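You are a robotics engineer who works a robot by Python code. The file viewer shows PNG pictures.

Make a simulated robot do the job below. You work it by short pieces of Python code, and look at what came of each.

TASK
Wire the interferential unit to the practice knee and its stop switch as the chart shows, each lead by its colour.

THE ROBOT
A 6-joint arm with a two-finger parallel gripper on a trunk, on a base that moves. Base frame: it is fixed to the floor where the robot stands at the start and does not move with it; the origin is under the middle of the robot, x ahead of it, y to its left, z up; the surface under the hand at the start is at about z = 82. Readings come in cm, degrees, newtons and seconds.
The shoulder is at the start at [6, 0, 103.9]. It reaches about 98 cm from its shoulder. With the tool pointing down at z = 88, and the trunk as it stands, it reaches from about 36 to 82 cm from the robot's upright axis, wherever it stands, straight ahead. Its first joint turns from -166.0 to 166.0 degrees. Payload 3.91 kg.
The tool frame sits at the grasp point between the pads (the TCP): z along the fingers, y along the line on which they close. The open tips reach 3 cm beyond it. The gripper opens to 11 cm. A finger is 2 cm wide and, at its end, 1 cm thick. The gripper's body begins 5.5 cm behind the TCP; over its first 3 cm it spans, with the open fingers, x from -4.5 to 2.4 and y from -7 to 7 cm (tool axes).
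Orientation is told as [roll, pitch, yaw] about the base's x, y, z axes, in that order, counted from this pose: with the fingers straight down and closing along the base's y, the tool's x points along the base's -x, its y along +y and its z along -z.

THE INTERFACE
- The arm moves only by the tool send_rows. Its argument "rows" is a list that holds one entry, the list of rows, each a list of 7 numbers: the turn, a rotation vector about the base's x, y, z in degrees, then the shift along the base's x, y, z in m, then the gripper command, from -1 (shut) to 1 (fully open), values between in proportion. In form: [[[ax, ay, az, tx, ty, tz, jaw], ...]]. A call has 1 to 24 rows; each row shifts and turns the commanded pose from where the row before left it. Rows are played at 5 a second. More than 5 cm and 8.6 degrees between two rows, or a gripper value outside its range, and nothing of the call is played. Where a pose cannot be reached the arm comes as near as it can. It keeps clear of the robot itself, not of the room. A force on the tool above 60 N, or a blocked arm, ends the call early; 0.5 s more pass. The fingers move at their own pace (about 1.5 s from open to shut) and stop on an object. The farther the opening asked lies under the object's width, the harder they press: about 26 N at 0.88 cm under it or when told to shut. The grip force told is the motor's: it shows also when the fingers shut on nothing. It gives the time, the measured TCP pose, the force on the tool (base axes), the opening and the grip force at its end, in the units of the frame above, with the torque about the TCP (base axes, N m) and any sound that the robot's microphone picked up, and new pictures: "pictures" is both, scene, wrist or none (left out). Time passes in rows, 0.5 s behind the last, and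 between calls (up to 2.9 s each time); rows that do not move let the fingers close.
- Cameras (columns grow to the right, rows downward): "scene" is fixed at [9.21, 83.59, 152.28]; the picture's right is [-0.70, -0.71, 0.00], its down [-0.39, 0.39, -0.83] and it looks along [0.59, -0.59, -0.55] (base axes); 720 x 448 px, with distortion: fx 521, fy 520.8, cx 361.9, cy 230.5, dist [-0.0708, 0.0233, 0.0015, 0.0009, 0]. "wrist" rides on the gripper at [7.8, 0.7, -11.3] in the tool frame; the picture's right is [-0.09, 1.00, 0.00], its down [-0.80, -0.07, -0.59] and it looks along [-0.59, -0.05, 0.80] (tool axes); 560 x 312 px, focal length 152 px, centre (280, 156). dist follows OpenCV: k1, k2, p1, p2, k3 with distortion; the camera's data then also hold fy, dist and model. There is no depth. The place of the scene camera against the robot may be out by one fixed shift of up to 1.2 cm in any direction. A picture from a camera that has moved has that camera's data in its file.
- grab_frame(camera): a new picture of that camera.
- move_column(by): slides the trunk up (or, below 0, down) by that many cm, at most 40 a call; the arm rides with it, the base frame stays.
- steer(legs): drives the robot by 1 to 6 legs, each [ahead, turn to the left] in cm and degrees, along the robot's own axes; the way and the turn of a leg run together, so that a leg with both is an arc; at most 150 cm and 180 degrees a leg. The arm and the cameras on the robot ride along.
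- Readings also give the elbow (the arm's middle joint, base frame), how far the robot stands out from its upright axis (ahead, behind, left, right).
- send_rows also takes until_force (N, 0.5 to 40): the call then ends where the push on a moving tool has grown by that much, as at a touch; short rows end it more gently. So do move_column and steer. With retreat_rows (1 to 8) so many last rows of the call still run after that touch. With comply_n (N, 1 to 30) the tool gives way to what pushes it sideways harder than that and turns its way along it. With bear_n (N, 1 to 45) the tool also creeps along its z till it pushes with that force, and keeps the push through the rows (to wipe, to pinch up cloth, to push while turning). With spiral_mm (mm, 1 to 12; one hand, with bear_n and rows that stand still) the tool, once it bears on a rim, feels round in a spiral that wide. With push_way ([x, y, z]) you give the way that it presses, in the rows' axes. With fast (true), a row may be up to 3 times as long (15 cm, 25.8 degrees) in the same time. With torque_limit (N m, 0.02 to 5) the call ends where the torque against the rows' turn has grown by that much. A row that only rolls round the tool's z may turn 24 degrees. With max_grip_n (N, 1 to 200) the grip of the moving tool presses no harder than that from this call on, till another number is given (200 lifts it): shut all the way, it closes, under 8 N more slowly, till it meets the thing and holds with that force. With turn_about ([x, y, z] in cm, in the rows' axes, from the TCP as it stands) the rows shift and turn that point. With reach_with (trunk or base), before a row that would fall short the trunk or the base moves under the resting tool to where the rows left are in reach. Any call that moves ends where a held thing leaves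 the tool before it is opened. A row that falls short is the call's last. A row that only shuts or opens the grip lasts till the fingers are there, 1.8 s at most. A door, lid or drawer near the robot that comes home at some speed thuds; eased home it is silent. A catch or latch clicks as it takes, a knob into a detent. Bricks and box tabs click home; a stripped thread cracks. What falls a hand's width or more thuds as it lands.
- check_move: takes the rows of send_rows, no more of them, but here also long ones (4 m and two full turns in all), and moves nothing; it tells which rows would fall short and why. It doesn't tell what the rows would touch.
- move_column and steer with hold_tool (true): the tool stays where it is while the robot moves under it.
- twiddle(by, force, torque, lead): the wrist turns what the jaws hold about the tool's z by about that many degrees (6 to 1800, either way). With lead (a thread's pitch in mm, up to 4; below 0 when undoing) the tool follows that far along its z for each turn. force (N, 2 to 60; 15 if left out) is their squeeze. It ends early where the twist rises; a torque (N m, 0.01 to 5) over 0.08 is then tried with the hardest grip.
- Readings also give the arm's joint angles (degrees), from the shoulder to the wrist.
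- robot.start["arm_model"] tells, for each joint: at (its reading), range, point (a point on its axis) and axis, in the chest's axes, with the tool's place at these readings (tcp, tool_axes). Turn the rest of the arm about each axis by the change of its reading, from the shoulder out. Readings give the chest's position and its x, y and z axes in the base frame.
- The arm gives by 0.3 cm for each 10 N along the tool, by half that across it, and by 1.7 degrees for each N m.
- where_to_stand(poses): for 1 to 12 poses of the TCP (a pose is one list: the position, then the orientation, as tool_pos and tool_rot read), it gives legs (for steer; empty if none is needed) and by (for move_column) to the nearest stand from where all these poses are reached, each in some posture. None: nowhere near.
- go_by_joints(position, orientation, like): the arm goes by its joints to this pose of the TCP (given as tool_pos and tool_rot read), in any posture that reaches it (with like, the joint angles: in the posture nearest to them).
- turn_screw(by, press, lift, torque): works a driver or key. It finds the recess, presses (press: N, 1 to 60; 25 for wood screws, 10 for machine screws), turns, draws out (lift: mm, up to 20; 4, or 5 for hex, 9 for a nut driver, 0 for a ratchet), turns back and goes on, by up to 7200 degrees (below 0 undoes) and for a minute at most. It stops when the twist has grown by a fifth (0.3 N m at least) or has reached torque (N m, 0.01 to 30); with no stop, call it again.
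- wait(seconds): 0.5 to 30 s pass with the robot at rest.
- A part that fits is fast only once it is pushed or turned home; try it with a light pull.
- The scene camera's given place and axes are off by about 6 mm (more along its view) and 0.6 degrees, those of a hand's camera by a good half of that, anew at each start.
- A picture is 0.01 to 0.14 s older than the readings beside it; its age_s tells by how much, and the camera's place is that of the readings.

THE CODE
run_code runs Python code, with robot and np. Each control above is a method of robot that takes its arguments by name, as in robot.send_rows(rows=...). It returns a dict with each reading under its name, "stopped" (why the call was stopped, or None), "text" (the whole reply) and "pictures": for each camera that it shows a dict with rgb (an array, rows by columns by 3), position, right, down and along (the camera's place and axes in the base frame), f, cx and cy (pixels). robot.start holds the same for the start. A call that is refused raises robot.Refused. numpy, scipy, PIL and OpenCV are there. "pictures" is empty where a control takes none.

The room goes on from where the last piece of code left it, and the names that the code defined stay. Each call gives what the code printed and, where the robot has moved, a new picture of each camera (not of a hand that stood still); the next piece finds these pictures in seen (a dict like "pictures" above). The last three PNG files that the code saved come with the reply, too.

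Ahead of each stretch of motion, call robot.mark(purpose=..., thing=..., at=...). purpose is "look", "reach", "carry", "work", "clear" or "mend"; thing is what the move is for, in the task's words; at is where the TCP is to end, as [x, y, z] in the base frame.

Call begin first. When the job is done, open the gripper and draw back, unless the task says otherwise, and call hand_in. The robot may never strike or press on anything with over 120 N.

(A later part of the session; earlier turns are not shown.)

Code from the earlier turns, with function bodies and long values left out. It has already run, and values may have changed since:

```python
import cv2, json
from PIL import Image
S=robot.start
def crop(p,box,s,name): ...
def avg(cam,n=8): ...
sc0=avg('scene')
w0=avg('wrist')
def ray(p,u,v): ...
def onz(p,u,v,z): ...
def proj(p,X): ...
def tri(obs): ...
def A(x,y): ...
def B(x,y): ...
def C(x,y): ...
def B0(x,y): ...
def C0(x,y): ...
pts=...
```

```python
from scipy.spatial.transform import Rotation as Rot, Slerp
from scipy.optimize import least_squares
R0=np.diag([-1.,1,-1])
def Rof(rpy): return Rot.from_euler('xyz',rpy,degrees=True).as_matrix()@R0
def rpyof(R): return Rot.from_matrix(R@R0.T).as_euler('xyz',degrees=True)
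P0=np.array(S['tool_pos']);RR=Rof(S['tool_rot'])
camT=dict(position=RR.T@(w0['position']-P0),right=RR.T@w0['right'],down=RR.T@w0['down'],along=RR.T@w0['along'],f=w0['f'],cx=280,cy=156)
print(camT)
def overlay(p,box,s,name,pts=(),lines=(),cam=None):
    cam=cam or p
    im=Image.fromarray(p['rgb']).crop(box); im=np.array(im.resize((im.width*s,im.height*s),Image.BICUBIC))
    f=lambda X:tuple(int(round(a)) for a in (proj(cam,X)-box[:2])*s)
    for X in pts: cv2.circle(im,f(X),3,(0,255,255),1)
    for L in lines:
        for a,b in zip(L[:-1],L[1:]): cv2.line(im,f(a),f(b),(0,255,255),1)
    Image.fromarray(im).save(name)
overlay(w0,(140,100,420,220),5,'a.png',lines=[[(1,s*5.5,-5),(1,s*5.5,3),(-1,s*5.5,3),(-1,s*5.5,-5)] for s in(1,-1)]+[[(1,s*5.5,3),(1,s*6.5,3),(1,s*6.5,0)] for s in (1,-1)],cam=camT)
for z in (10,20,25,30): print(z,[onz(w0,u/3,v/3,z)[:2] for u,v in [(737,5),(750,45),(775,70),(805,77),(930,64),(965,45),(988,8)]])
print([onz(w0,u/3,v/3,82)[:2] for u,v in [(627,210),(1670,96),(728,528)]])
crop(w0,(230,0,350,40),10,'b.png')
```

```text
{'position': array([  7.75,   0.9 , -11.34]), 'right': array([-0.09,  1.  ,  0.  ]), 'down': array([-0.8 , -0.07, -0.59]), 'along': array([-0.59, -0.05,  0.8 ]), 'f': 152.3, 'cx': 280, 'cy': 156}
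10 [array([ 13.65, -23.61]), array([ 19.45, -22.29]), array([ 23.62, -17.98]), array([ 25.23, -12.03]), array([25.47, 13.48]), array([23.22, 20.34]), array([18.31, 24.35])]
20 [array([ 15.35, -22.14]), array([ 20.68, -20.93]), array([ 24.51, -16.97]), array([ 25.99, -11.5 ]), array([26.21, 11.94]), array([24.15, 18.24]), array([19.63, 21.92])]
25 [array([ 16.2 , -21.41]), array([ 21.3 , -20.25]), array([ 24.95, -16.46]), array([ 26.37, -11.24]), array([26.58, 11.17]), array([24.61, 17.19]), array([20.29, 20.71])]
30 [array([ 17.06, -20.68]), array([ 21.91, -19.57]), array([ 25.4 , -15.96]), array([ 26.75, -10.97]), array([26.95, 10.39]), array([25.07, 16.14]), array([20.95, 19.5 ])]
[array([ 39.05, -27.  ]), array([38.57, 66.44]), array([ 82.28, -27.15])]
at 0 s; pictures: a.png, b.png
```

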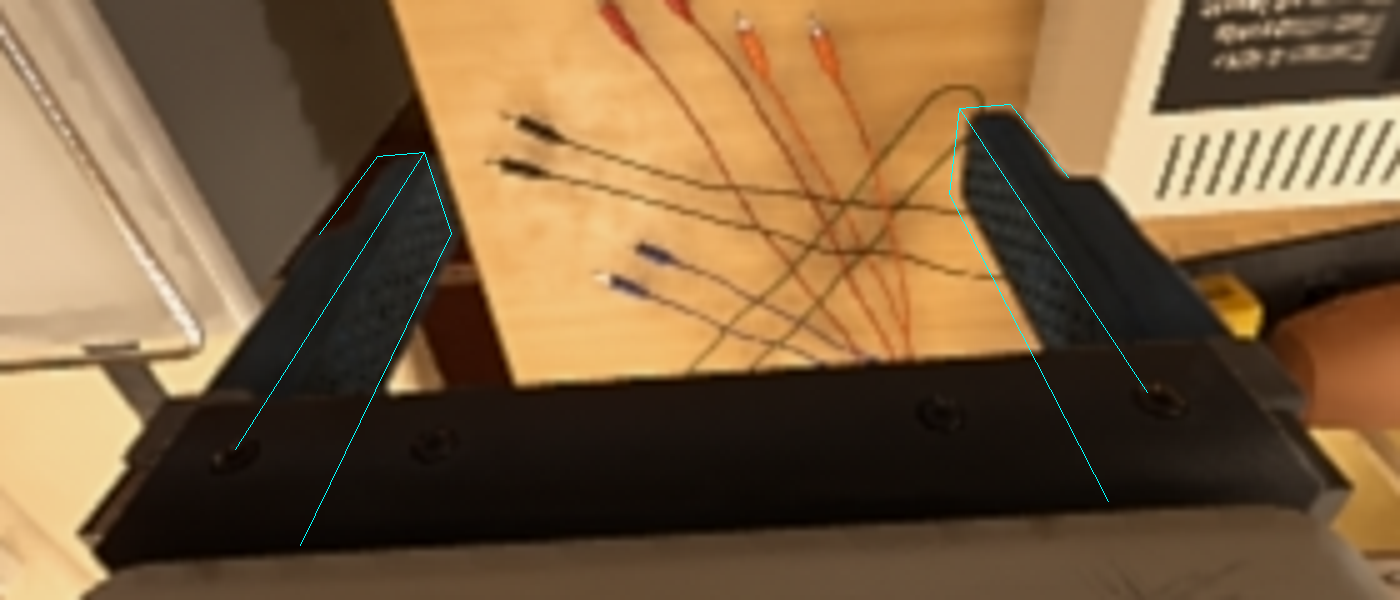

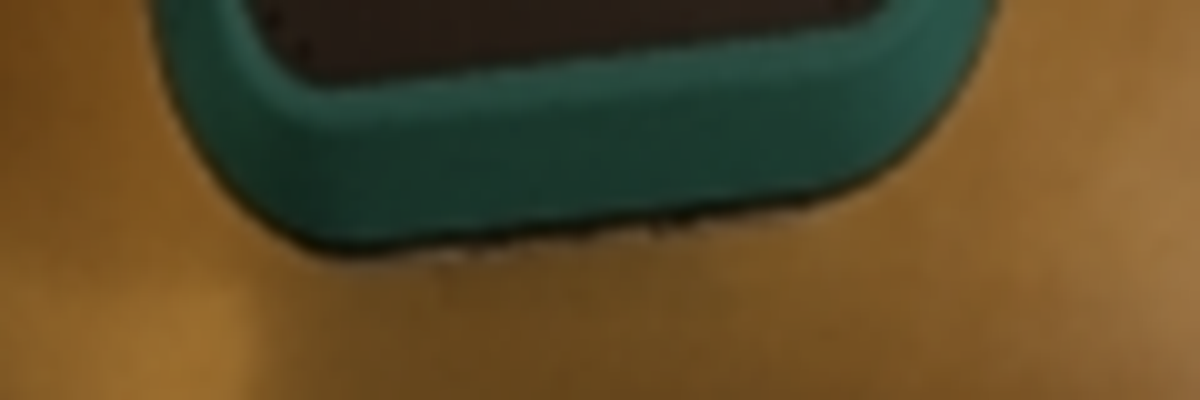

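```python
AM=S['arm_model']; IDX=[0,1,3,4,5,6]
q_at=np.array(AM['at'])[IDX]; qr=np.array(AM['range'])[IDX]; JP=np.array(AM['point'])[IDX]; JA=np.array(AM['axis'])[IDX]; JA/=np.linalg.norm(JA,axis=1)[:,None]
def rod(a,t):
    K=np.array([[0,-a[2],a[1]],[a[2],0,-a[0]],[-a[1],a[0],0]]); return np.eye(3)+np.sin(t)*K+(1-np.cos(t))*K@K
def Rz(d): return rod([0,0,1],np.radians(d))
def Ry(d): return rod([0,1,0],np.radians(d))
def Rx(d): return rod([1,0,0],np.radians(d))
def fk(q,full=False):
    R=np.eye(3);t=np.zeros(3);P=[]
    for i in range(6):
        P.append(R@JP[i]+t)
        Ri=rod(JA[i],np.radians(q[i]-q_at[i])); t=t+R@(JP[i]-Ri@JP[i]); R=R@Ri
    p=R@AM['tcp']+t; Rt=R@np.array(AM['tool_axes']).T
    return (p,Rt,P) if full else (p,Rt)
L1=np.linalg.norm(JP[2]-JP[1]);L2=np.linalg.norm(JP[4]-JP[2])
e0=np.array([0.985,-0.1728,0]); s1=np.degrees(np.arctan2((JP[2]-JP[1])[2],(JP[2]-JP[1])@e0)); s2=np.degrees(np.arctan2((JP[4]-JP[2])[2],(JP[4]-JP[2])@e0))
wrap=lambda a:(a+180)%360-180
def ik(p,R,chest,h):
    p=Rz(-h)@(np.array(p)-chest);R=Rz(-h)@R
    w=p-20.5*R[:,2]-JP[1]; az=np.degrees(np.arctan2(w[1],w[0])); D=np.linalg.norm(w)
    if D>L1+L2-0.01: return None,-(D-L1-L2)*3-10
    sl=np.degrees(np.arcsin(w[2]/D))
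    a1=sl+np.degrees(np.arccos(np.clip((L1**2+D**2-L2**2)/(2*L1*D),-1,1))); a2=sl-np.degrees(np.arccos(np.clip((L2**2+D**2-L1**2)/(2*L2*D),-1,1)))
    q1=-az;q2=q_at[1]+s1-a1;q3=q_at[2]+(a1-a2)-(s1-s2)
    fa=a2-s2-8.34
    F=Rz(az)@Ry(-fa)
    M=F.T@R@(Ry(-90)@R0).T
    a,b,c=Rot.from_matrix(M).as_euler('XYX',degrees=True)
    q=np.array([q1,q2,q3,a,b,c])
    m=min(np.min(np.minimum(q-qr[:,0],qr[:,1]-q)),(L1+L2-D)*3)
    return q,m
print(L1,L2,ik(P0,RR,np.array(S['chest position']),0))
def Rplug(d,yv,alpha):
    # tool orientation with plug axis d (world) = (sin a,0,cos a) in tool, tool y = yv
    d=np.array(d,float);d/=np.linalg.norm(d);yv=np.array(yv,float);yv=yv-d*(yv@d);yv/=np.linalg.norm(yv)
    z=rod(yv,-np.radians(alpha))@d
    return np.stack([np.cross(yv,z),yv,z],1)
def Rhor(az,alpha):
    d=Rz(az)@[1,0,0]; yv=Rz(az)@[0,-np.sign(alpha),0]; return Rplug(d,yv,alpha)
def Rver(az,alpha):  # az: horizontal direction in which fingers point
    return Rplug([0,0,-1],Rz(az)@[0,np.sign(alpha),0],alpha)
scA=dict(sc0); scA['position']=sc0['position']+[0,0,-2.8]
pl={}
for k,a,b in [('red1',B(468,415),B(410,333)),('red2',B(546,377),B(482,292)),('or1',B(652,458),B(612,368)),('or2',B(752,462),B(715,368)),('bk1',B(345,594),B(260,574)),('bk2',B(368,546),B(284,511)),('bl1',B(490,765),B(415,735)),('bl2',B(528,716),B(458,690))]:
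    a=onz(*a,82.7);b=onz(*b,82.7);pl[k]=((a+b)/2,np.degrees(np.arctan2(*(b-a)[1::-1])));print(k,pl[k],np.linalg.norm(b-a))
for k,a,b in [('g1',(403,191),(401,181)),('g2',(419,190),(416,180))]:
    a=onz(scA,*a,82.3);b=onz(scA,*b,82.3);pl[k]=((a+b)/2,np.degrees(np.arctan2(*(b-a)[1::-1])));print(k,pl[k],np.linalg.norm(b-a))
for k,o in pts.items(): print(k,*tri([(scA,)+o[0][1:],o[1]]))
def onx(p,u,v,x):
    o,r=ray(p,u,v); return o+r*(x-o[0])/r[0]
for xy in [(547,874),(680,765),(801,665),(912,572),(1014,486)]: print(onx(scA,*A(*xy)[1:],43.5))
print('stop',onz(scA,*A(135,350)[1:],83.2),[onz(scA,*A(133,262)[1:],z) for z in (87,88,89)],onz(scA,*A(121,194)[1:],87.5))
print('post',onz(scA,333,205,82.3),onz(scA,177,280,82.3),[onx(scA,u,v,93) for u,v in [(83,65),(355,8),(355,143),(132,238)]])
```

```text
40.17028503757472 37.1940963057311 (array([  9.92,  -5.55, 103.81,   0.  ,  81.74, -10.02]), np.float64(33.26318715377802))
red1 (array([ 49.95, -12.61,  82.7 ]), np.float64(-152.16639489891344)) 4.541879164586866
red2 (array([48.47, -8.89, 82.7 ]), np.float64(-148.1441578335557)) 4.7351631067306545
or1 (array([52.61, -3.68, 82.7 ]), np.float64(-159.45237028436557)) 4.848668964698531
or2 (array([53.14,  1.17, 82.7 ]), np.float64(-159.17590615802186)) 5.087296328139635
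bk1 (array([ 60.21, -21.56,  82.7 ]), np.float64(-110.3504028444168)) 4.503121244811205
bk2 (array([ 57.18, -19.61,  82.7 ]), np.float64(-120.65026271361785)) 4.499507269708042
bl1 (array([ 71.84, -15.24,  82.7 ]), np.float64(-122.30036445503701)) 4.848724001806843
bl2 (array([ 68.7 , -12.44,  82.7 ]), np.float64(-119.60366522353065)) 4.34045949511909
g1 (array([ 89.7 , -10.75,  82.3 ]), np.float64(-42.762436249395996)) 5.625610518389763
g2 (array([ 87.14, -14.17,  82.3 ]), np.float64(-41.47957217870915)) 5.670592275879597
unit top FL [43.45 47.23 94.61] [np.float64(0.23565132758448273), np.float64(0.23565132758447846)]
unit top FR [43.39 15.96 94.63] [np.float64(0.3892985149854146), np.float64(0.38929851498541024)]
unit top BL [60.82 47.35 94.74] [np.float64(0.06221357629275986), np.float64(0.06221357629274709)]
unit bot FL [43.25 47.5  83.04] [np.float64(0.23284939250223025), np.float64(0.23284939250222775)]
unit bot FR [43.5  16.22 82.17] [np.float64(0.23415108420514438), np.float64(0.2341510842051419)]
table corner [ 39.59 -26.76  82.13] [np.float64(0.6550946457542633), np.float64(0.6550946457542643)]
e3 [73.76 65.14 95.58] [np.float64(0.12184968678715023), np.float64(0.1218496867871552)]
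e1 [79.72 66.04 95.51] [np.float64(0.14297418408001822), np.float64(0.14297418408000523)]
e4 [76.52 48.58 95.52] [np.float64(0.16774011929656207), np.float64(0.1677401192965542)]
e2 [82.29 49.39 95.52] [np.float64(0.24873068896052808), np.float64(0.2487306889605166)]
red1 [ 50.81 -12.54  82.39] [np.float64(0.6170373273376072), np.float64(0.6170373273375752)]
red2 [49.2  -8.75 82.47] [np.float64(0.5449162688027108), np.float64(0.5449162688027095)]
or1 [53.4  -3.57 82.37] [np.float64(0.5679654231745849), np.float64(0.567965423174593)]
bk1 [ 60.76 -21.18  82.82] [np.float64(0.5895710330343443), np.float64(0.5895710330343308)]
bk2 [ 57.82 -19.39  82.63] [np.float64(0.5295451917960705), np.float64(0.5295451917960716)]
bl1 [ 72.33 -14.97  82.79] [np.float64(0.44394630622276887), np.float64(0.44394630622276626)]
bl2 [ 69.43 -12.3   82.63] [np.float64(0.5779481499545854), np.float64(0.5779481499545838)]
[43.5  44.07 87.28]
[43.5  37.95 87.3 ]
[43.5  31.89 87.35]
[43.5  25.84 87.44]
[43.5  19.82 87.54]
stop [75.6  33.83 83.2 ] [array([76.16, 33.18, 87.  ]), array([75.09, 33.98, 88.  ]), array([74.02, 34.79, 89.  ])] [79.57 30.97 87.5 ]
post [95.21  9.22 82.3 ] [95.31 52.42 82.3 ] [array([ 93.  ,  59.48, 128.49]), array([ 93.  ,   3.2 , 129.01]), array([93.  ,  3.47, 98.18]), array([93.  , 59.41, 97.26])]
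at 0 s; pictures: none, as the robot has not moved
```

```python
SK={'A+':[43.5,44,87.3],'A-':[43.5,38,87.3],'B+':[43.5,32,87.3],'B-':[43.5,26,87.3],'ST':[43.5,20,87.3]}
EL={'e1':[79.7,66,95.5],'e2':[82.3,49.4,95.5],'e3':[73.8,65.1,95.5],'e4':[76.5,48.6,95.5],'sw':[79.6,31,87.5]}
def ev(ch,h,pr=False):
    out={}
    for k,(c,az) in pl.items():
        for al in (45,-45,65,-70):
            R=Rhor(az,al); out[k,al]=ik(c-2.5*R[:,2],R,ch,h)
    for k,c in SK.items():
        for al in (45,-45,65,-70):
            R=Rhor(0,al); out[k,al]=ik(np.array(c)-[6,0,0]-2.5*R[:,2],R,ch,h)
    for k,c in EL.items():
        sh=ch+Rz(h)@[6,0,0]; az=np.degrees(np.arctan2(c[1]-sh[1],c[0]-sh[0]))
        for al in (45,-45):
            R=Rver(az if k!='sw' else 55,al); out[k,al]=ik(np.array(c)+[0,0,7]-2.5*R[:,2],R,ch,h)
    if pr:
        for k,v in out.items(): print(k,None if v[0] is None else v[0].round(),round(v[1]))
    return out
for sh in ([8,22,100],):
    h=75; ch=np.array(sh)-Rz(h)@[6,0,0]; ev(ch,h,True)
crop(sc0,(600,0,720,60),10,'a.png')
```

```text
('red1', 45) [101.  51.  84. -35.  79. -36.] 36
('red1', -45) [101.  51.  84. -35.  79. 144.] 28
('red1', 65) [106.  43.  92. -24.  61. -44.] 54
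('red1', -70) [107.  41.  94. -21.  57. 133.] 39
('red2', 45) [ 97.  47.  93. -37.  74. -33.] 41
('red2', -45) [ 97.  47.  93. -37.  74. 147.] 25
('red2', 65) [103.  39. 100. -26.  57. -43.] 47
('red2', -70) [105.  37. 102. -22.  53. 134.] 38
('or1', 45) [ 93.  52.  82. -27.  85. -27.] 30
('or1', -45) [ 93.  52.  82. -27.  85. 153.] 19
('or1', 65) [ 98.  42.  94. -19.  65. -32.] 50
('or1', -70) [ 99.  40.  96. -16.  59. 146.] 26
('or2', 45) [ 89.  51.  84. -24.  85. -24.] 30
('or2', -45) [ 89.  51.  84. -24.  85. 156.] 16
('or2', 65) [ 93.  41.  96. -17.  64. -28.] 51
('or2', -70) [ 94.  38.  99. -15.  59. 150.] 22
('bk1', 45) [101.  53.  79. -56.  58. -60.] 39
('bk1', -45) [101.  53.  79. -56.  58. 120.] 39
('bk1', 65) [107.  51.  76. -31.  53. -82.] 36
('bk1', -70) [108.  51.  74. -25.  53.  92.] 34
('bk2', 45) [101.  53.  80. -51.  64. -54.] 41
('bk2', -45) [101.  53.  80. -51.  64. 126.] 41
('bk2', 65) [107.  48.  81. -31.  55. -72.] 41
('bk2', -70) [108.  48.  80. -25.  54. 103.] 41
('bl1', 45) [ 93.  76.  31. -43.  88. -68.] 3
('bl1', -45) [ 93.  76.  31. -43.  88. 112.] 3
('bl1', 65) [ 98.  68.  40. -25.  78. -74.] 7
('bl1', -70) [ 99.  67.  41. -20.  76. 104.] 8
('bl2', 45) [ 91.  64.  55. -45.  78. -60.] 17
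('bl2', -45) [ 91.  64.  55. -45.  78. 120.] 17
('bl2', 65) [ 97.  59.  60. -27.  68. -70.] 20
('bl2', -70) [ 98.  58.  60. -22.  66. 106.] 21
('g1', 45) [  92.   67.   50.  -42.   27. -123.] 13
('g1', -45) [ 92.  67.  50. -42.  27.  57.] 13
('g1', 65) None -15
('g1', -70) None -20
('g2', 45) [  96.   64.   56.  -42.   22. -125.] 17
('g2', -45) [ 96.  64.  56. -42.  22.  55.] 17
('g2', 65) None -11
('g2', -70) None -17
('A+', 45) [  16.   12.  152. -105.   39.  -21.] -5
('A+', -45) [  16.   12.  152. -105.   39.  159.] -5
('A+', 65) [ 27.   8. 145. -62.  21. -75.] 2
('A+', -70) [ 30.   8. 142. -43.  21.  85.] 5
('A-', 45) [  25.    8.  160. -119.   38.  -15.] -13
('A-', -45) [  25.    8.  160. -119.   38.  165.] -13
('A-', 65) [ 36.   3. 151. -69.  17. -75.] -4
('A-', -70) [ 39.   3. 148. -45.  17.  79.] -1
('B+', 45) [  38.    5.  166. -136.   38.   -9.] -19
('B+', -45) [  38.    5.  166. -136.   38.  171.] -19
('B+', 65) [ 48.  -1. 156. -78.  11. -78.] -9
('B+', -70) [ 50.  -0. 153. -43.  12.  65.] -6
('B-', 45) [  58.    2.  170. -161.   38.   -3.] -23
('B-', -45) [  58.    2.  170. -161.   38.  177.] -23
('B-', 65) [ 64.  -4. 159. -88.   5. -82.] -12
('B-', -70) [ 65.  -3. 156. -26.   8.  36.] -9
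('ST', 45) [ 84.   2. 171. 170.  38.   2.] -24
('ST', -45) [  84.    2.  171.  170.   38. -178.] -24
('ST', 65) [ 81.  -4. 159.  94.   2.  80.] -12
('ST', -70) [ 80.  -3. 156.  14.   7. -19.] -9
('e1', 45) [43. 46. 60.  0. 29. -0.] 21
('e1', -45) [ 43.  46.  60.   0.  29. 180.] -8
('e2', 45) [55. 37. 75. -0. 22.  0.] 35
('e2', -45) [ 55.  37.  75.  -0.  22. 180.] -8
('e3', 45) [42. 37. 77. -0. 22.  0.] 37
('e3', -45) [ 42.  37.  77.   0.  22. 180.] -8
('e4', 45) [54. 29. 89. -0. 17.  0.] 51
('e4', -45) [ 54.  29.  89.  -0.  17. 180.] -8
('sw', 45) [ 79.  41.  81.  57.  46. -96.] 42
('sw', -45) [79. 41. 81. 57. 46. 84.] 42
at 0 s; pictures: a.png
```

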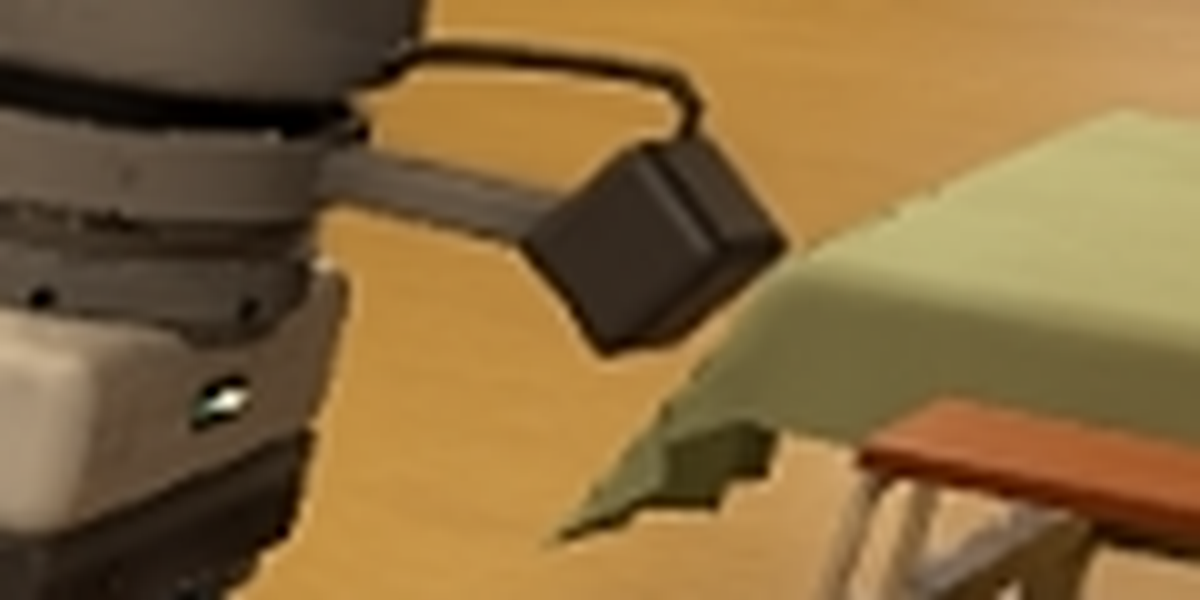

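```python
crop(w0,(230,25,560,75),4,'a.png')
crop(sc0,(380,250,620,448),5,'b.png')
def ony(p,u,v,y):
    o,r=ray(p,u,v); return o+r*(y-o[1])/r[1]
for n,uv in {'legtop':(480+520/5,200+320/5),'legbot':(480+240/5,200+1220/5),'shelf1':(480+335/5,200+815/5),'shelf2':(480+222/5,200+1180/5)}.items():
    print(n,[ony(scA,*uv,y) for y in (-22,-18,-14)])
print(tri([(scA,480+335/5,200+815/5),(w0,256,56.5)]))
for sh in ([9,16,82],[9,16,102]):
    h=60; ch=np.array(sh)-Rz(h)@[6,0,0]; o=ev(ch,h); print({k:round(v[1]) for k,v in o.items() if k[1]!=65})
```

```text
legtop [array([ 41.7 , -22.  ,  75.84]), array([ 40.47, -18.  ,  78.63]), array([ 39.24, -14.  ,  81.42])]
legbot [array([ 42.13, -22.  ,   4.71]), array([ 40.88, -18.  ,  10.19]), array([ 39.64, -14.  ,  15.68])]
shelf1 [array([ 43.63, -22.  ,  40.54]), array([ 42.33, -18.  ,  44.67]), array([ 41.02, -14.  ,  48.79])]
shelf2 [array([ 43.92, -22.  ,   7.07]), array([ 42.6 , -18.  ,  12.46]), array([ 41.29, -14.  ,  17.86])]
(array([ 40.22, -16.98,  46.25]), [np.float64(1.6822936443154248), np.float64(1.6822936443154286)])
{('red1', 45): 21, ('red1', -45): 21, ('red1', -70): 39, ('red2', 45): 24, ('red2', -45): 24, ('red2', -70): 41, ('or1', 45): 14, ('or1', -45): 14, ('or1', -70): 27, ('or2', 45): 13, ('or2', -45): 13, ('or2', -70): 22, ('bk1', 45): 42, ('bk1', -45): 42, ('bk1', -70): 35, ('bk2', 45): 38, ('bk2', -45): 38, ('bk2', -70): 41, ('bl1', 45): 5, ('bl1', -45): 5, ('bl1', -70): 8, ('bl2', 45): 18, ('bl2', -45): 18, ('bl2', -70): 20, ('g1', 45): 15, ('g1', -45): 15, ('g1', -70): -21, ('g2', 45): 20, ('g2', -45): 20, ('g2', -70): -16, ('A+', 45): 13, ('A+', -45): 13, ('A+', -70): 25, ('A-', 45): 6, ('A-', -45): 6, ('A-', -70): 19, ('B+', 45): 0, ('B+', -45): 0, ('B+', -70): 14, ('B-', 45): -4, ('B-', -45): -4, ('B-',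 -70): 10, ('ST', 45): -7, ('ST', -45): -7, ('ST', -70): 8, ('e1', 45): -16, ('e1', -45): -16, ('e2', 45): 10, ('e2', -45): -8, ('e3', 45): 8, ('e3', -45): -8, ('e4', 45): 24, ('e4', -45): -8, ('sw', 45): 29, ('sw', -45): 29}
{('red1', 45): 40, ('red1', -45): 21, ('red1', -70): 33, ('red2', 45): 43, ('red2', -45): 19, ('red2', -70): 31, ('or1', 45): 34, ('or1', -45): 14, ('or1', -70): 20, ('or2', 45): 33, ('or2', -45): 11, ('or2', -70): 16, ('bk1', 45): 49, ('bk1', -45): 44, ('bk1', -70): 47, ('bk2', 45): 50, ('bk2', -45): 39, ('bk2', -70): 53, ('bl1', 45): 11, ('bl1', -45): 11, ('bl1', -70): 18, ('bl2', 45): 24, ('bl2', -45): 24, ('bl2', -70): 31, ('g1', 45): 20, ('g1', -45): 20, ('g1', -70): -12, ('g2', 45): 26, ('g2', -45): 26, ('g2', -70): 3, ('A+', 45): 2, ('A+', -45): 2, ('A+', -70): 10, ('A-', 45): -6, ('A-', -45): -6, ('A-', -70): 3, ('B+', 45): -14, ('B+', -45): -14, ('B+', -70): -4, ('B-', 45): -21, ('B-', -45): -21, ('B-', -70): -8, ('ST', 45): -25, ('ST', -45): -25, ('ST', -70): -11, ('e1', 45): 15, ('e1', -45): -8, ('e2', 45): 33, ('e2', -45): -8, ('e3', 45): 31, ('e3', -45): -8, ('e4', 45): 49, ('e4', -45): -8, ('sw', 45): 46, ('sw', -45): 46}
at 0 s; pictures: a.png, b.png
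```

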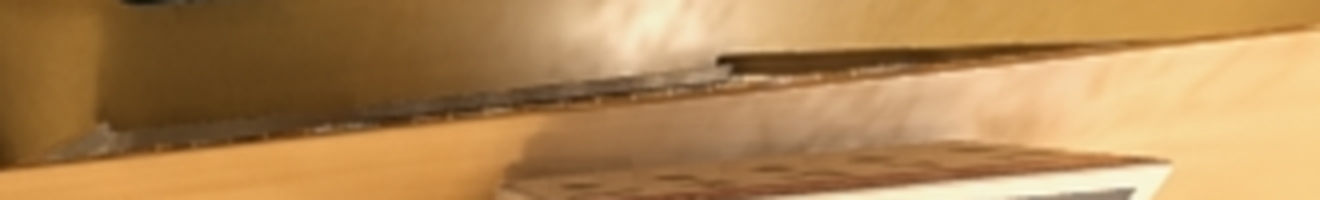

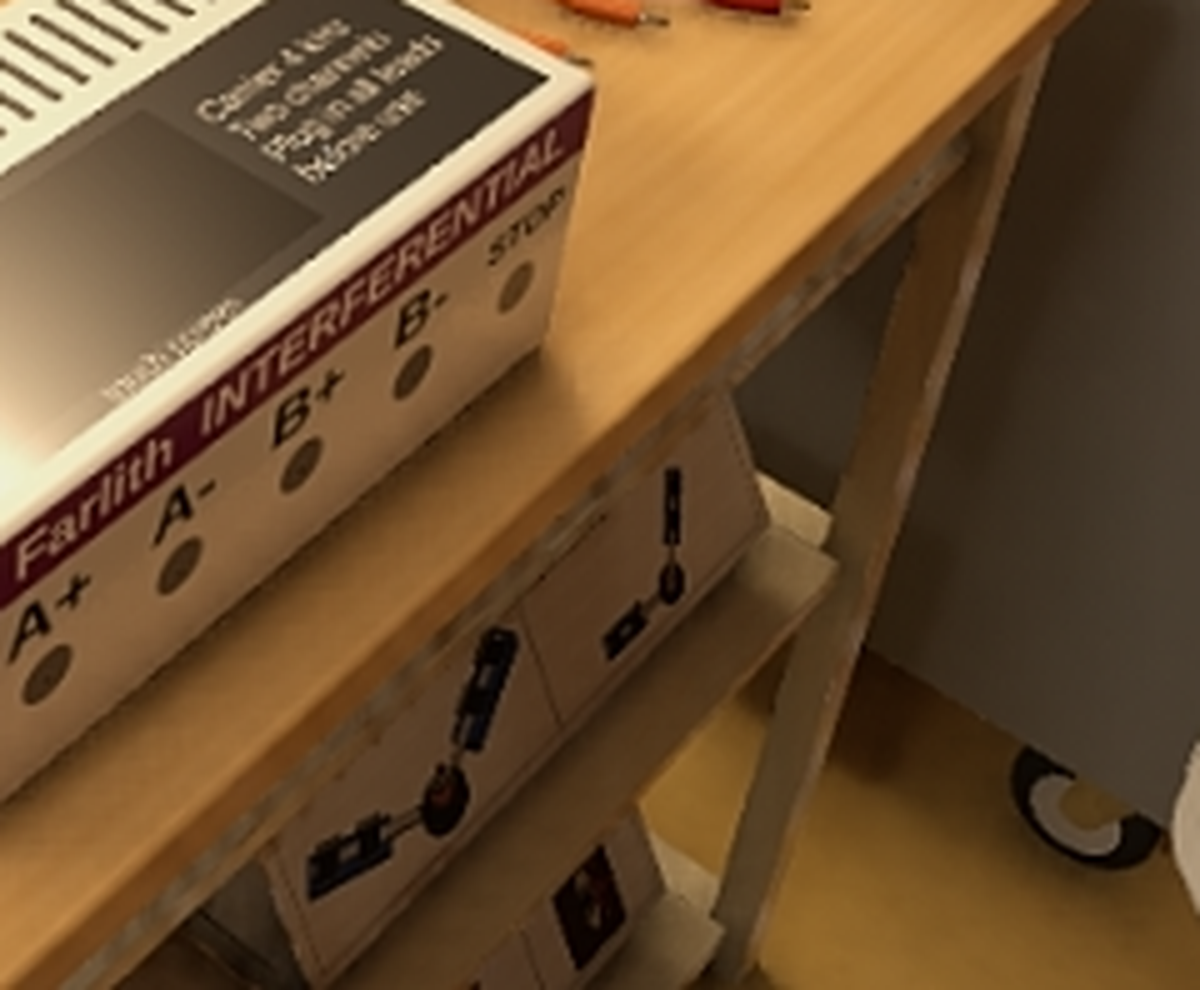

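```python
from scipy.interpolate import PchipInterpolator, CubicSpline
st=S; LOG=[]
def upd(r,pr=True):
    global st; st=r
    if pr: print('stop:',r['stopped'],'| pos',r['tool_pos'],'rot',r['tool_rot'],'F',r['contact_force'],'M',r['moment'],'open',r['opening'],r['grip_force'],'q',r['joint angles'],'chest',r['chest position'], {k:v for k,v in r.items() if k not in S})
    return r
def cur(): return np.array(st['tool_pos'],float),Rof(st['tool_rot'])
def chest():
    a=np.array(st['chest axes'][0]); return np.array(st['chest position'],float),st['robot x, y, heading'][2]
V={}
def snap(name,n=4):
    w=avg('wrist',n); s=avg('scene',n); p,R=cur(); w['P']=p;w['R']=R;s['P']=p;s['R']=R; w['open']=st['opening']; V[name]=(w,s); return w,s
w0['P']=P0;w0['R']=RR;sc0['P']=P0;sc0['R']=RR;V['v0']=(w0,sc0)
robot.mark(purpose='reach',thing='the leads',at=[42.35,-6.43,121.85])
r=upd(robot.steer(legs=[[0,60],[12.5,0]],hold_tool=True)); print(r['text'])
w,s=snap('v1')
```

```text
stop: None | pos [42.59, -6.33, 121.79] rot [0.0, 0.2, 0.0] F [0.9, -0.3, 0.2] M [-0.01, 0.02, 0.02] open 10.99 0.0 q [93.3, -1.6, 0.0, 99.8, -0.2, 82.0, -33.9] chest [6.4, 10.71, 103.81] {}
clock: 11.3
tool_pos: [42.59, -6.33, 121.79]
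tool_rot: [0.0, 0.2, 0.0]
contact_force: [0.9, -0.3, 0.2]
moment: [-0.01, 0.02, 0.02]
opening: 10.99
grip_force: 0.0
joint angles: [93.3, -1.6, 0.0, 99.8, -0.2, 82.0, -33.9]
elbow: [11.83, 14.33, 144.01]
trunk travel left (down, up): [-46.4, 14.6]
robot x, y, heading: [6.94, 10.35, 59.5]
stands out: [26.0, 26.0, 26.3, 44.7]
chest position: [6.4, 10.71, 103.81]
chest axes: [[0.5097, 0.8604, -0.001], [-0.8604, 0.5097, 0.0001], [0.0006, 0.0008, 1.0]]
at 11 s; pictures: scene, wrist
```

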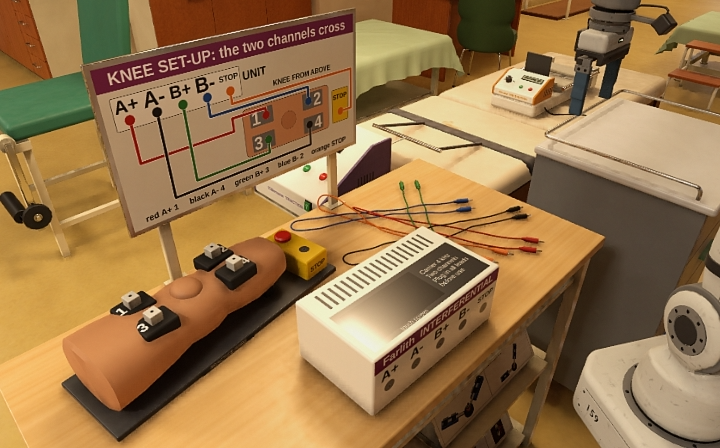

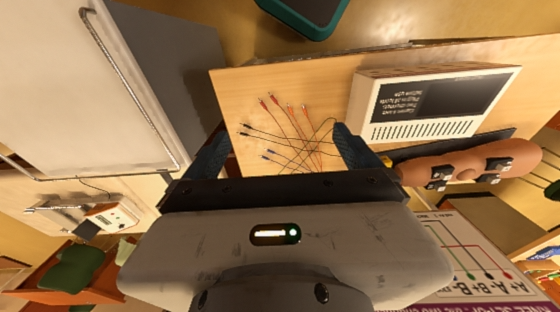

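```python
def jaw(op): return float(np.clip(op/11*2-1,-1,1))
J=1.0
def path(wps,v=3.6,w=7.0,nmin=3,start=None):
    p,R=start or cur(); Ps=[p]+[np.array(a,float) for a,b in wps]; Rs=[R]+[b for a,b in wps]
    d=[max(np.linalg.norm(Ps[i+1]-Ps[i])/v,np.degrees(Rot.from_matrix(Rs[i+1]@Rs[i].T).magnitude())/w,1e-3) for i in range(len(wps))]
    T=np.r_[0,np.cumsum(d)]; fp=PchipInterpolator(T,np.array(Ps)); fr=Slerp(T,Rot.from_matrix(Rs))
    n=max(nmin,int(np.ceil(T[-1]))+2)
    while True:
        k=np.arange(n)+.5; sp=np.minimum(1,np.minimum(k,n-k)/2.5); s=np.r_[0,np.cumsum(sp)]; s=np.clip(s/s[-1]*T[-1],0,T[-1])
        PP=fp(s);RR_=fr(s).as_matrix()
        dp=np.diff(PP,axis=0); dr=np.array([np.degrees(Rot.from_matrix(RR_[i+1]@RR_[i].T).as_rotvec()) for i in range(n)])
        if np.linalg.norm(dp,axis=1).max()<4.9 and np.linalg.norm(dr,axis=1).max()<8.5: return PP,RR_,dp,dr
        n+=1
def move(wps,j=None,dry=False,v=3.6,w=7.0,nmin=3,start=None,ch=None,**kw):
    global J
    PP,RR_,dp,dr=path(wps,v,w,nmin,start); n=len(dp); j=J if j is None else j
    js=np.interp(np.arange(1,n+1),[0,max(1,n*0.7)],[J,j])
    rows=[[*map(float,dr[i]),*map(float,dp[i]/100),float(js[i])] for i in range(n)]
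    c,h=chest(); c=c if ch is None else ch; qs=[ik(a,b,c,h) for a,b in zip(PP,RR_)]
    print('rows',n,'min margin',round(min(q[1] for q in qs),1))
    if dry:
        for a,q in list(zip(PP,qs))[::2]+[(PP[-1],qs[-1])]: print(a.round(1),None if q[0] is None else q[0].round(),round(q[1]))
        if start is None: print(robot.check_move(rows=[rows[:24]])['text'])
        return
    for i in range(0,n,24):
        r=robot.send_rows(rows=[rows[i:i+24]],**kw); J=rows[min(n,i+24)-1][6]
        if r['stopped']: break
    upd(r); p,R=cur(); print('err',p-PP[-1],np.degrees(Rot.from_matrix(R@RR_[-1].T).as_rotvec()))
    return r
def mark(pu,th,at): robot.mark(purpose=pu,thing=th,at=[float(a) for a in at])
mark('reach','the leads',[42.6,-6.3,101.8])
upd(robot.move_column(by=-20)); w,s=snap('v2')
crop(w,(140,0,560,200),3,'a.png')
mark('reach','the leads',[64,-7,98])
move([([64,-7,98],Rof([0,0,-35]))],j=jaw(8)); w,s=snap('v3')
crop(w,(100,0,460,200),4,'b.png')
```

```text
stop: None | pos [42.42, -6.46, 101.85] rot [0.0, 0.2, 0.0] F [0.3, 0.5, -0.1] M [0.01, 0.0, -0.04] open 10.99 0.1 q [93.3, -1.6, 0.0, 99.7, -0.2, 82.2, -34.0] chest [6.54, 10.66, 83.83] {}
rows 9 min margin 26.8
stop: None | pos [64.1, -6.92, 98.04] rot [0.0, 0.2, -35.2] F [1.0, -1.1, 1.1] M [-0.01, 0.02, 0.03] open 7.92 0.0 q [82.1, 27.9, 0.0, 66.2, 0.1, 86.2, 12.4] chest [6.54, 10.66, 83.83] {"joints allow a turn about the tool's z of": [160.0, -180.0]}
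err [0.1  0.08 0.04] [ 0.12  0.16 -0.2 ]
at 17 s; pictures: scene, wrist, a.png, b.png
```

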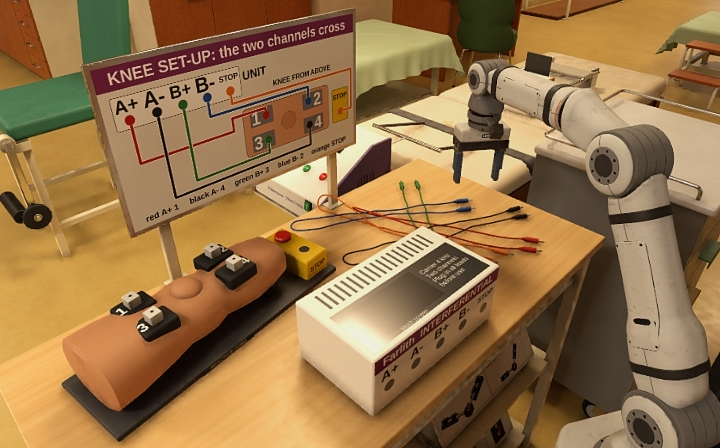

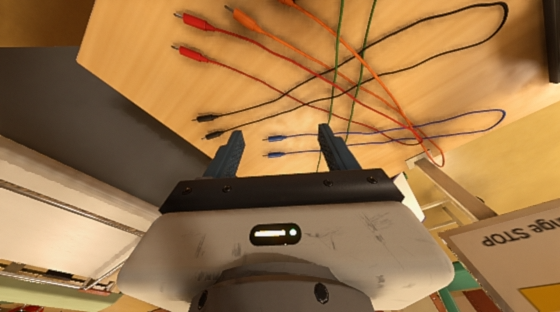

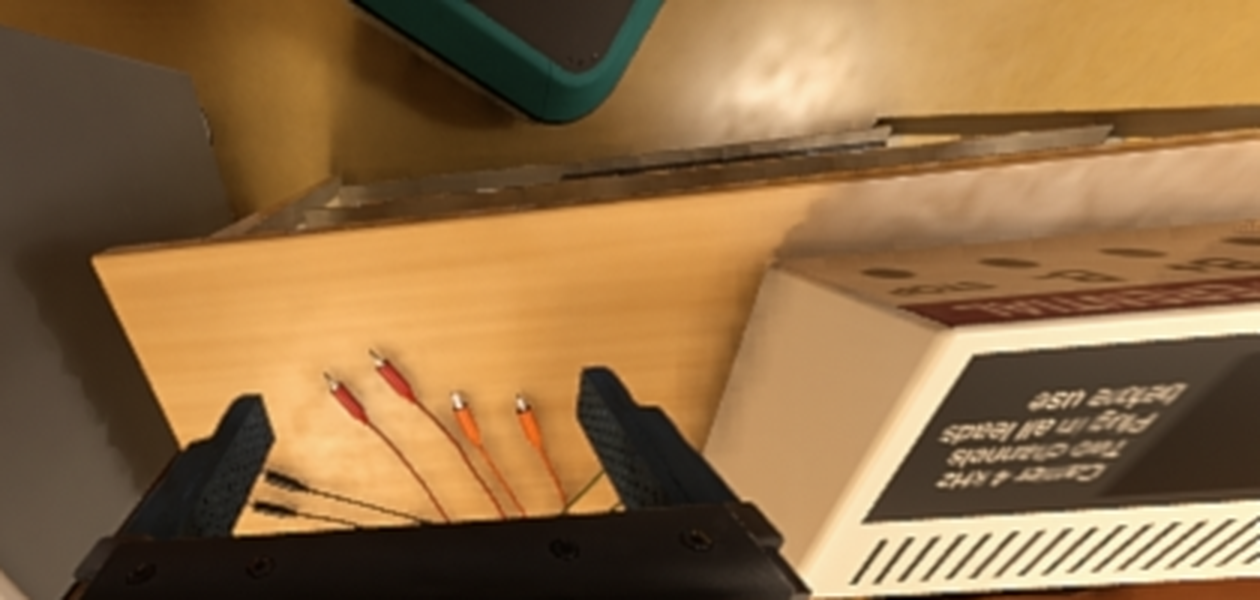

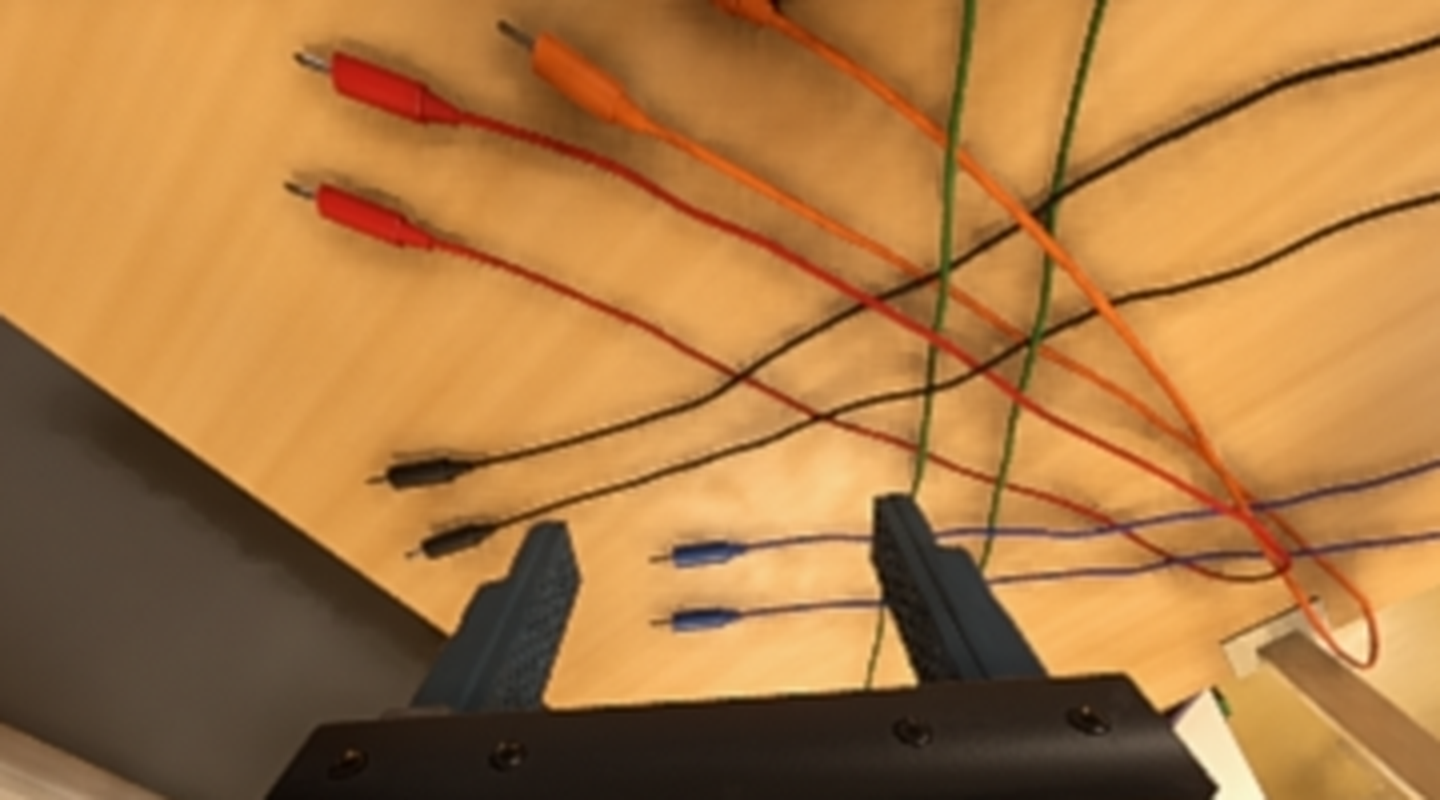

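```python
w,s=snap('v3',12)
crop(w,(270,20,400,125),10,'a.png')
crop(w,(310,95,460,175),9,'b.png')
crop(s,(310,180,470,245),9,'c.png')
```

```text
at 17 s; pictures: a.png, b.png, c.png
```

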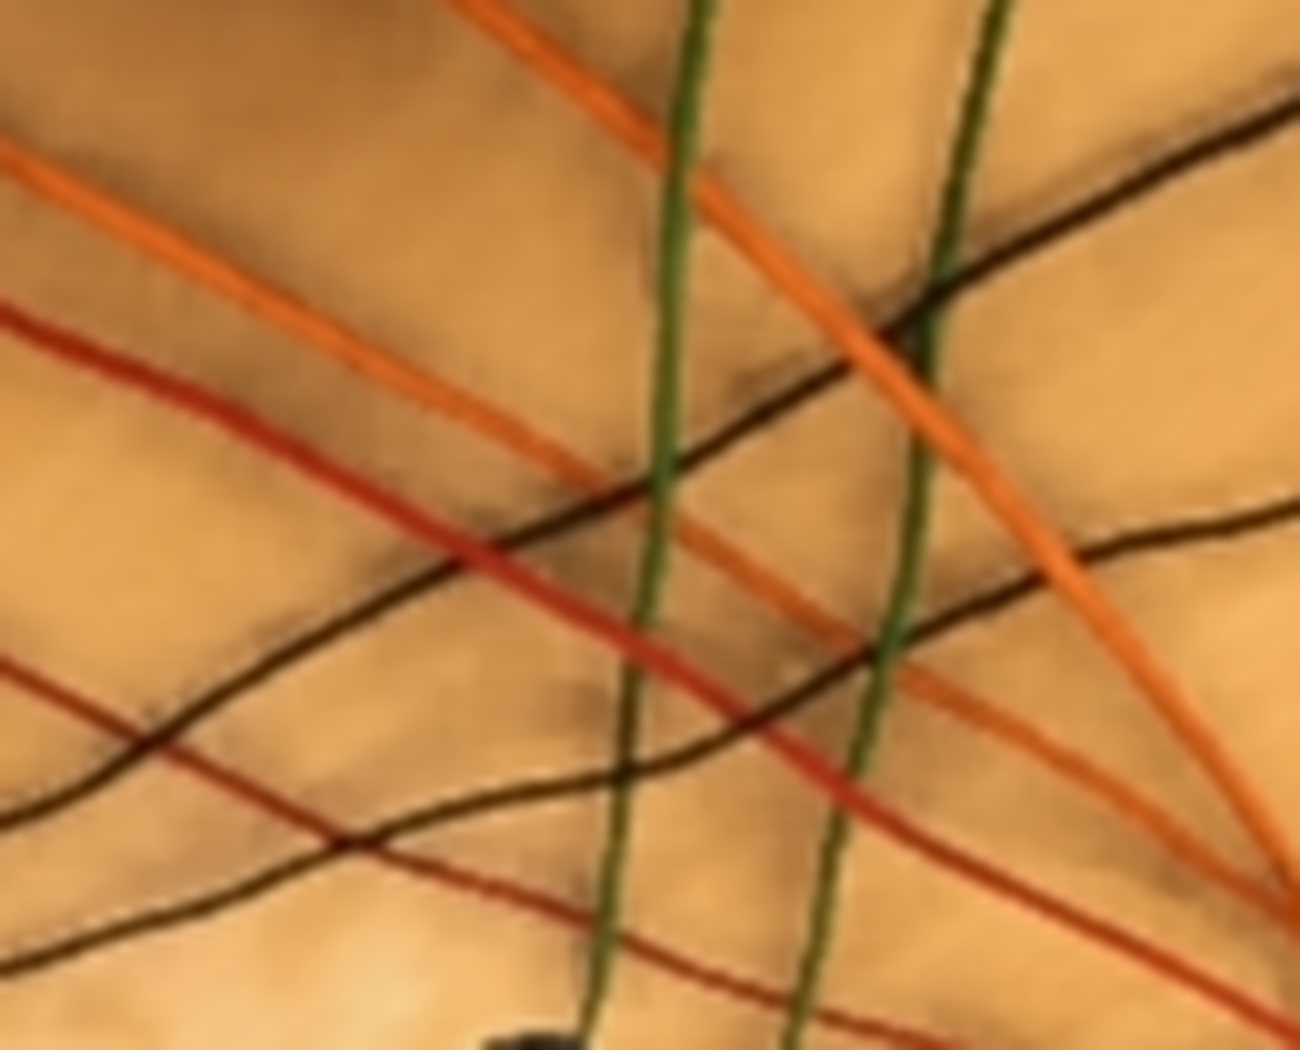

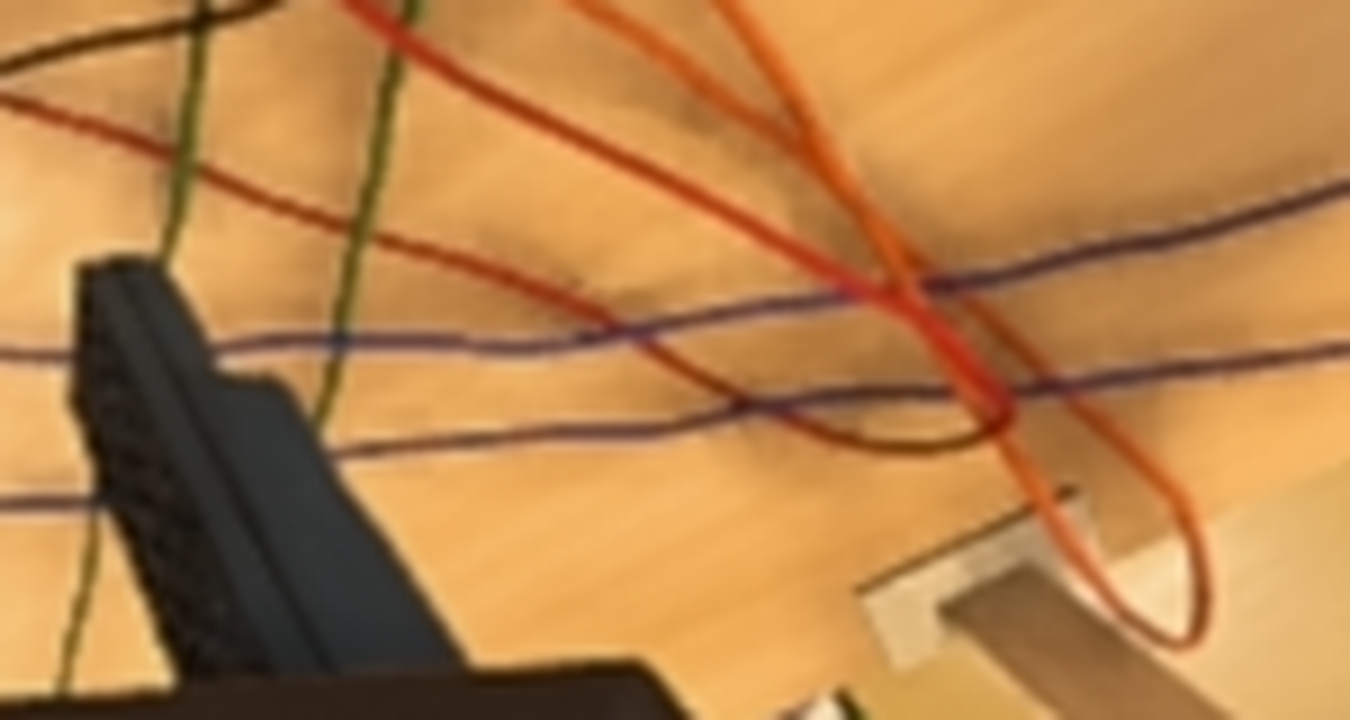

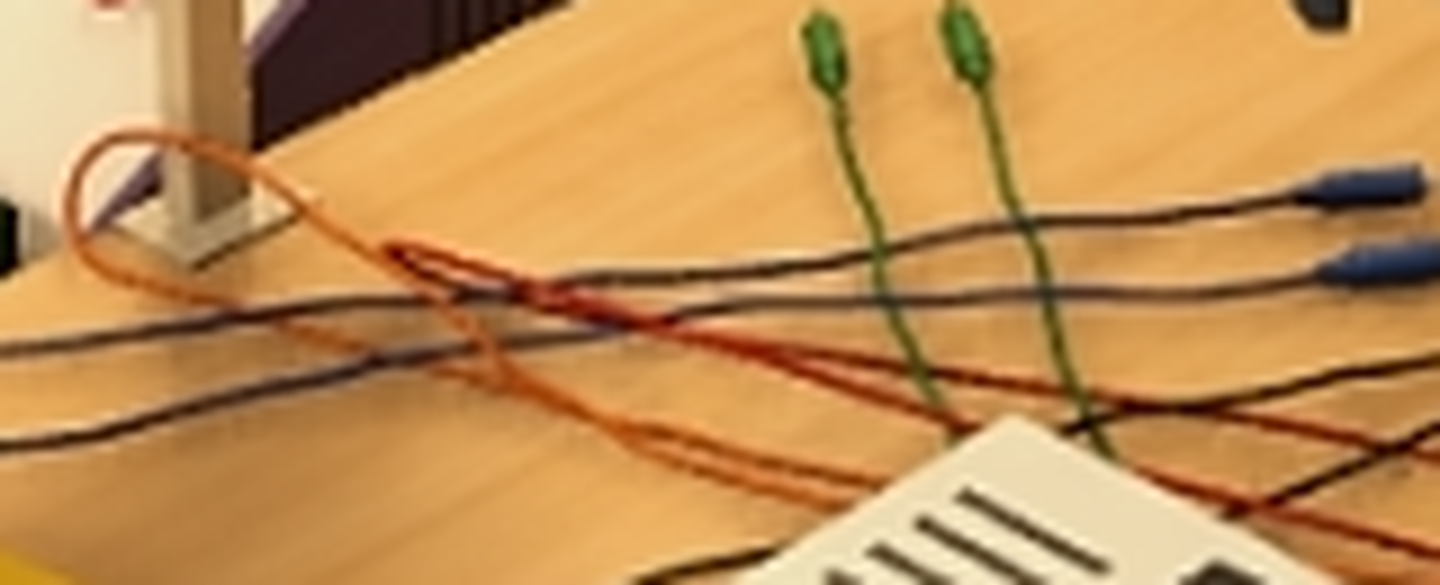

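```python
np.set_printoptions(precision=3,suppress=True)
for k,(w,s) in V.items():
    print(k,w['P'],w['position'],w['R'].T@(w['position']-w['P']),w['R'].T@w['along'],w['R'].T@w['right'])
def grid(items,name,cols=2):
    ims=[]
    for p,box,s in items:
        im=Image.fromarray(p['rgb']).crop(box); ims.append(im.resize((im.width*s,im.height*s),Image.BICUBIC))
    W=max(i.width for i in ims);H=max(i.height for i in ims)
    G=Image.new('RGB',(W*cols,H*((len(ims)+cols-1)//cols)))
    for n,i in enumerate(ims): G.paste(i,((n%cols)*W,(n//cols)*H))
    G.save(name)
crop(V['v0'][0],(200,60,320,170),10,'a.png')
crop(V['v2'][0],(165,75,335,185),8,'b.png')
crop(V['v3'][0],(70,0,310,170),6,'c.png')
```

```text
v0 [ 42.35  -6.43 121.85] [ 34.6   -5.54 133.19] [  7.748   0.904 -11.34 ] [-0.592 -0.054  0.804] [-0.09   0.996  0.001]
v1 [ 42.59  -6.33 121.79] [ 34.68  -5.62 133.25] [  7.95    0.71  -11.432] [-0.592 -0.053  0.804] [-0.087  0.996  0.002]
v2 [ 42.42  -6.46 101.85] [ 34.52  -5.66 113.31] [  7.94    0.8   -11.432] [-0.589 -0.054  0.807] [-0.09   0.996  0.001]
v3 [64.1  -6.92 98.04] [ 58.05  -1.92 109.29] [  7.865   0.598 -11.223] [-0.591 -0.051  0.805] [-0.088  0.996 -0.001]
at 17 s; pictures: a.png, b.png, c.png
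```

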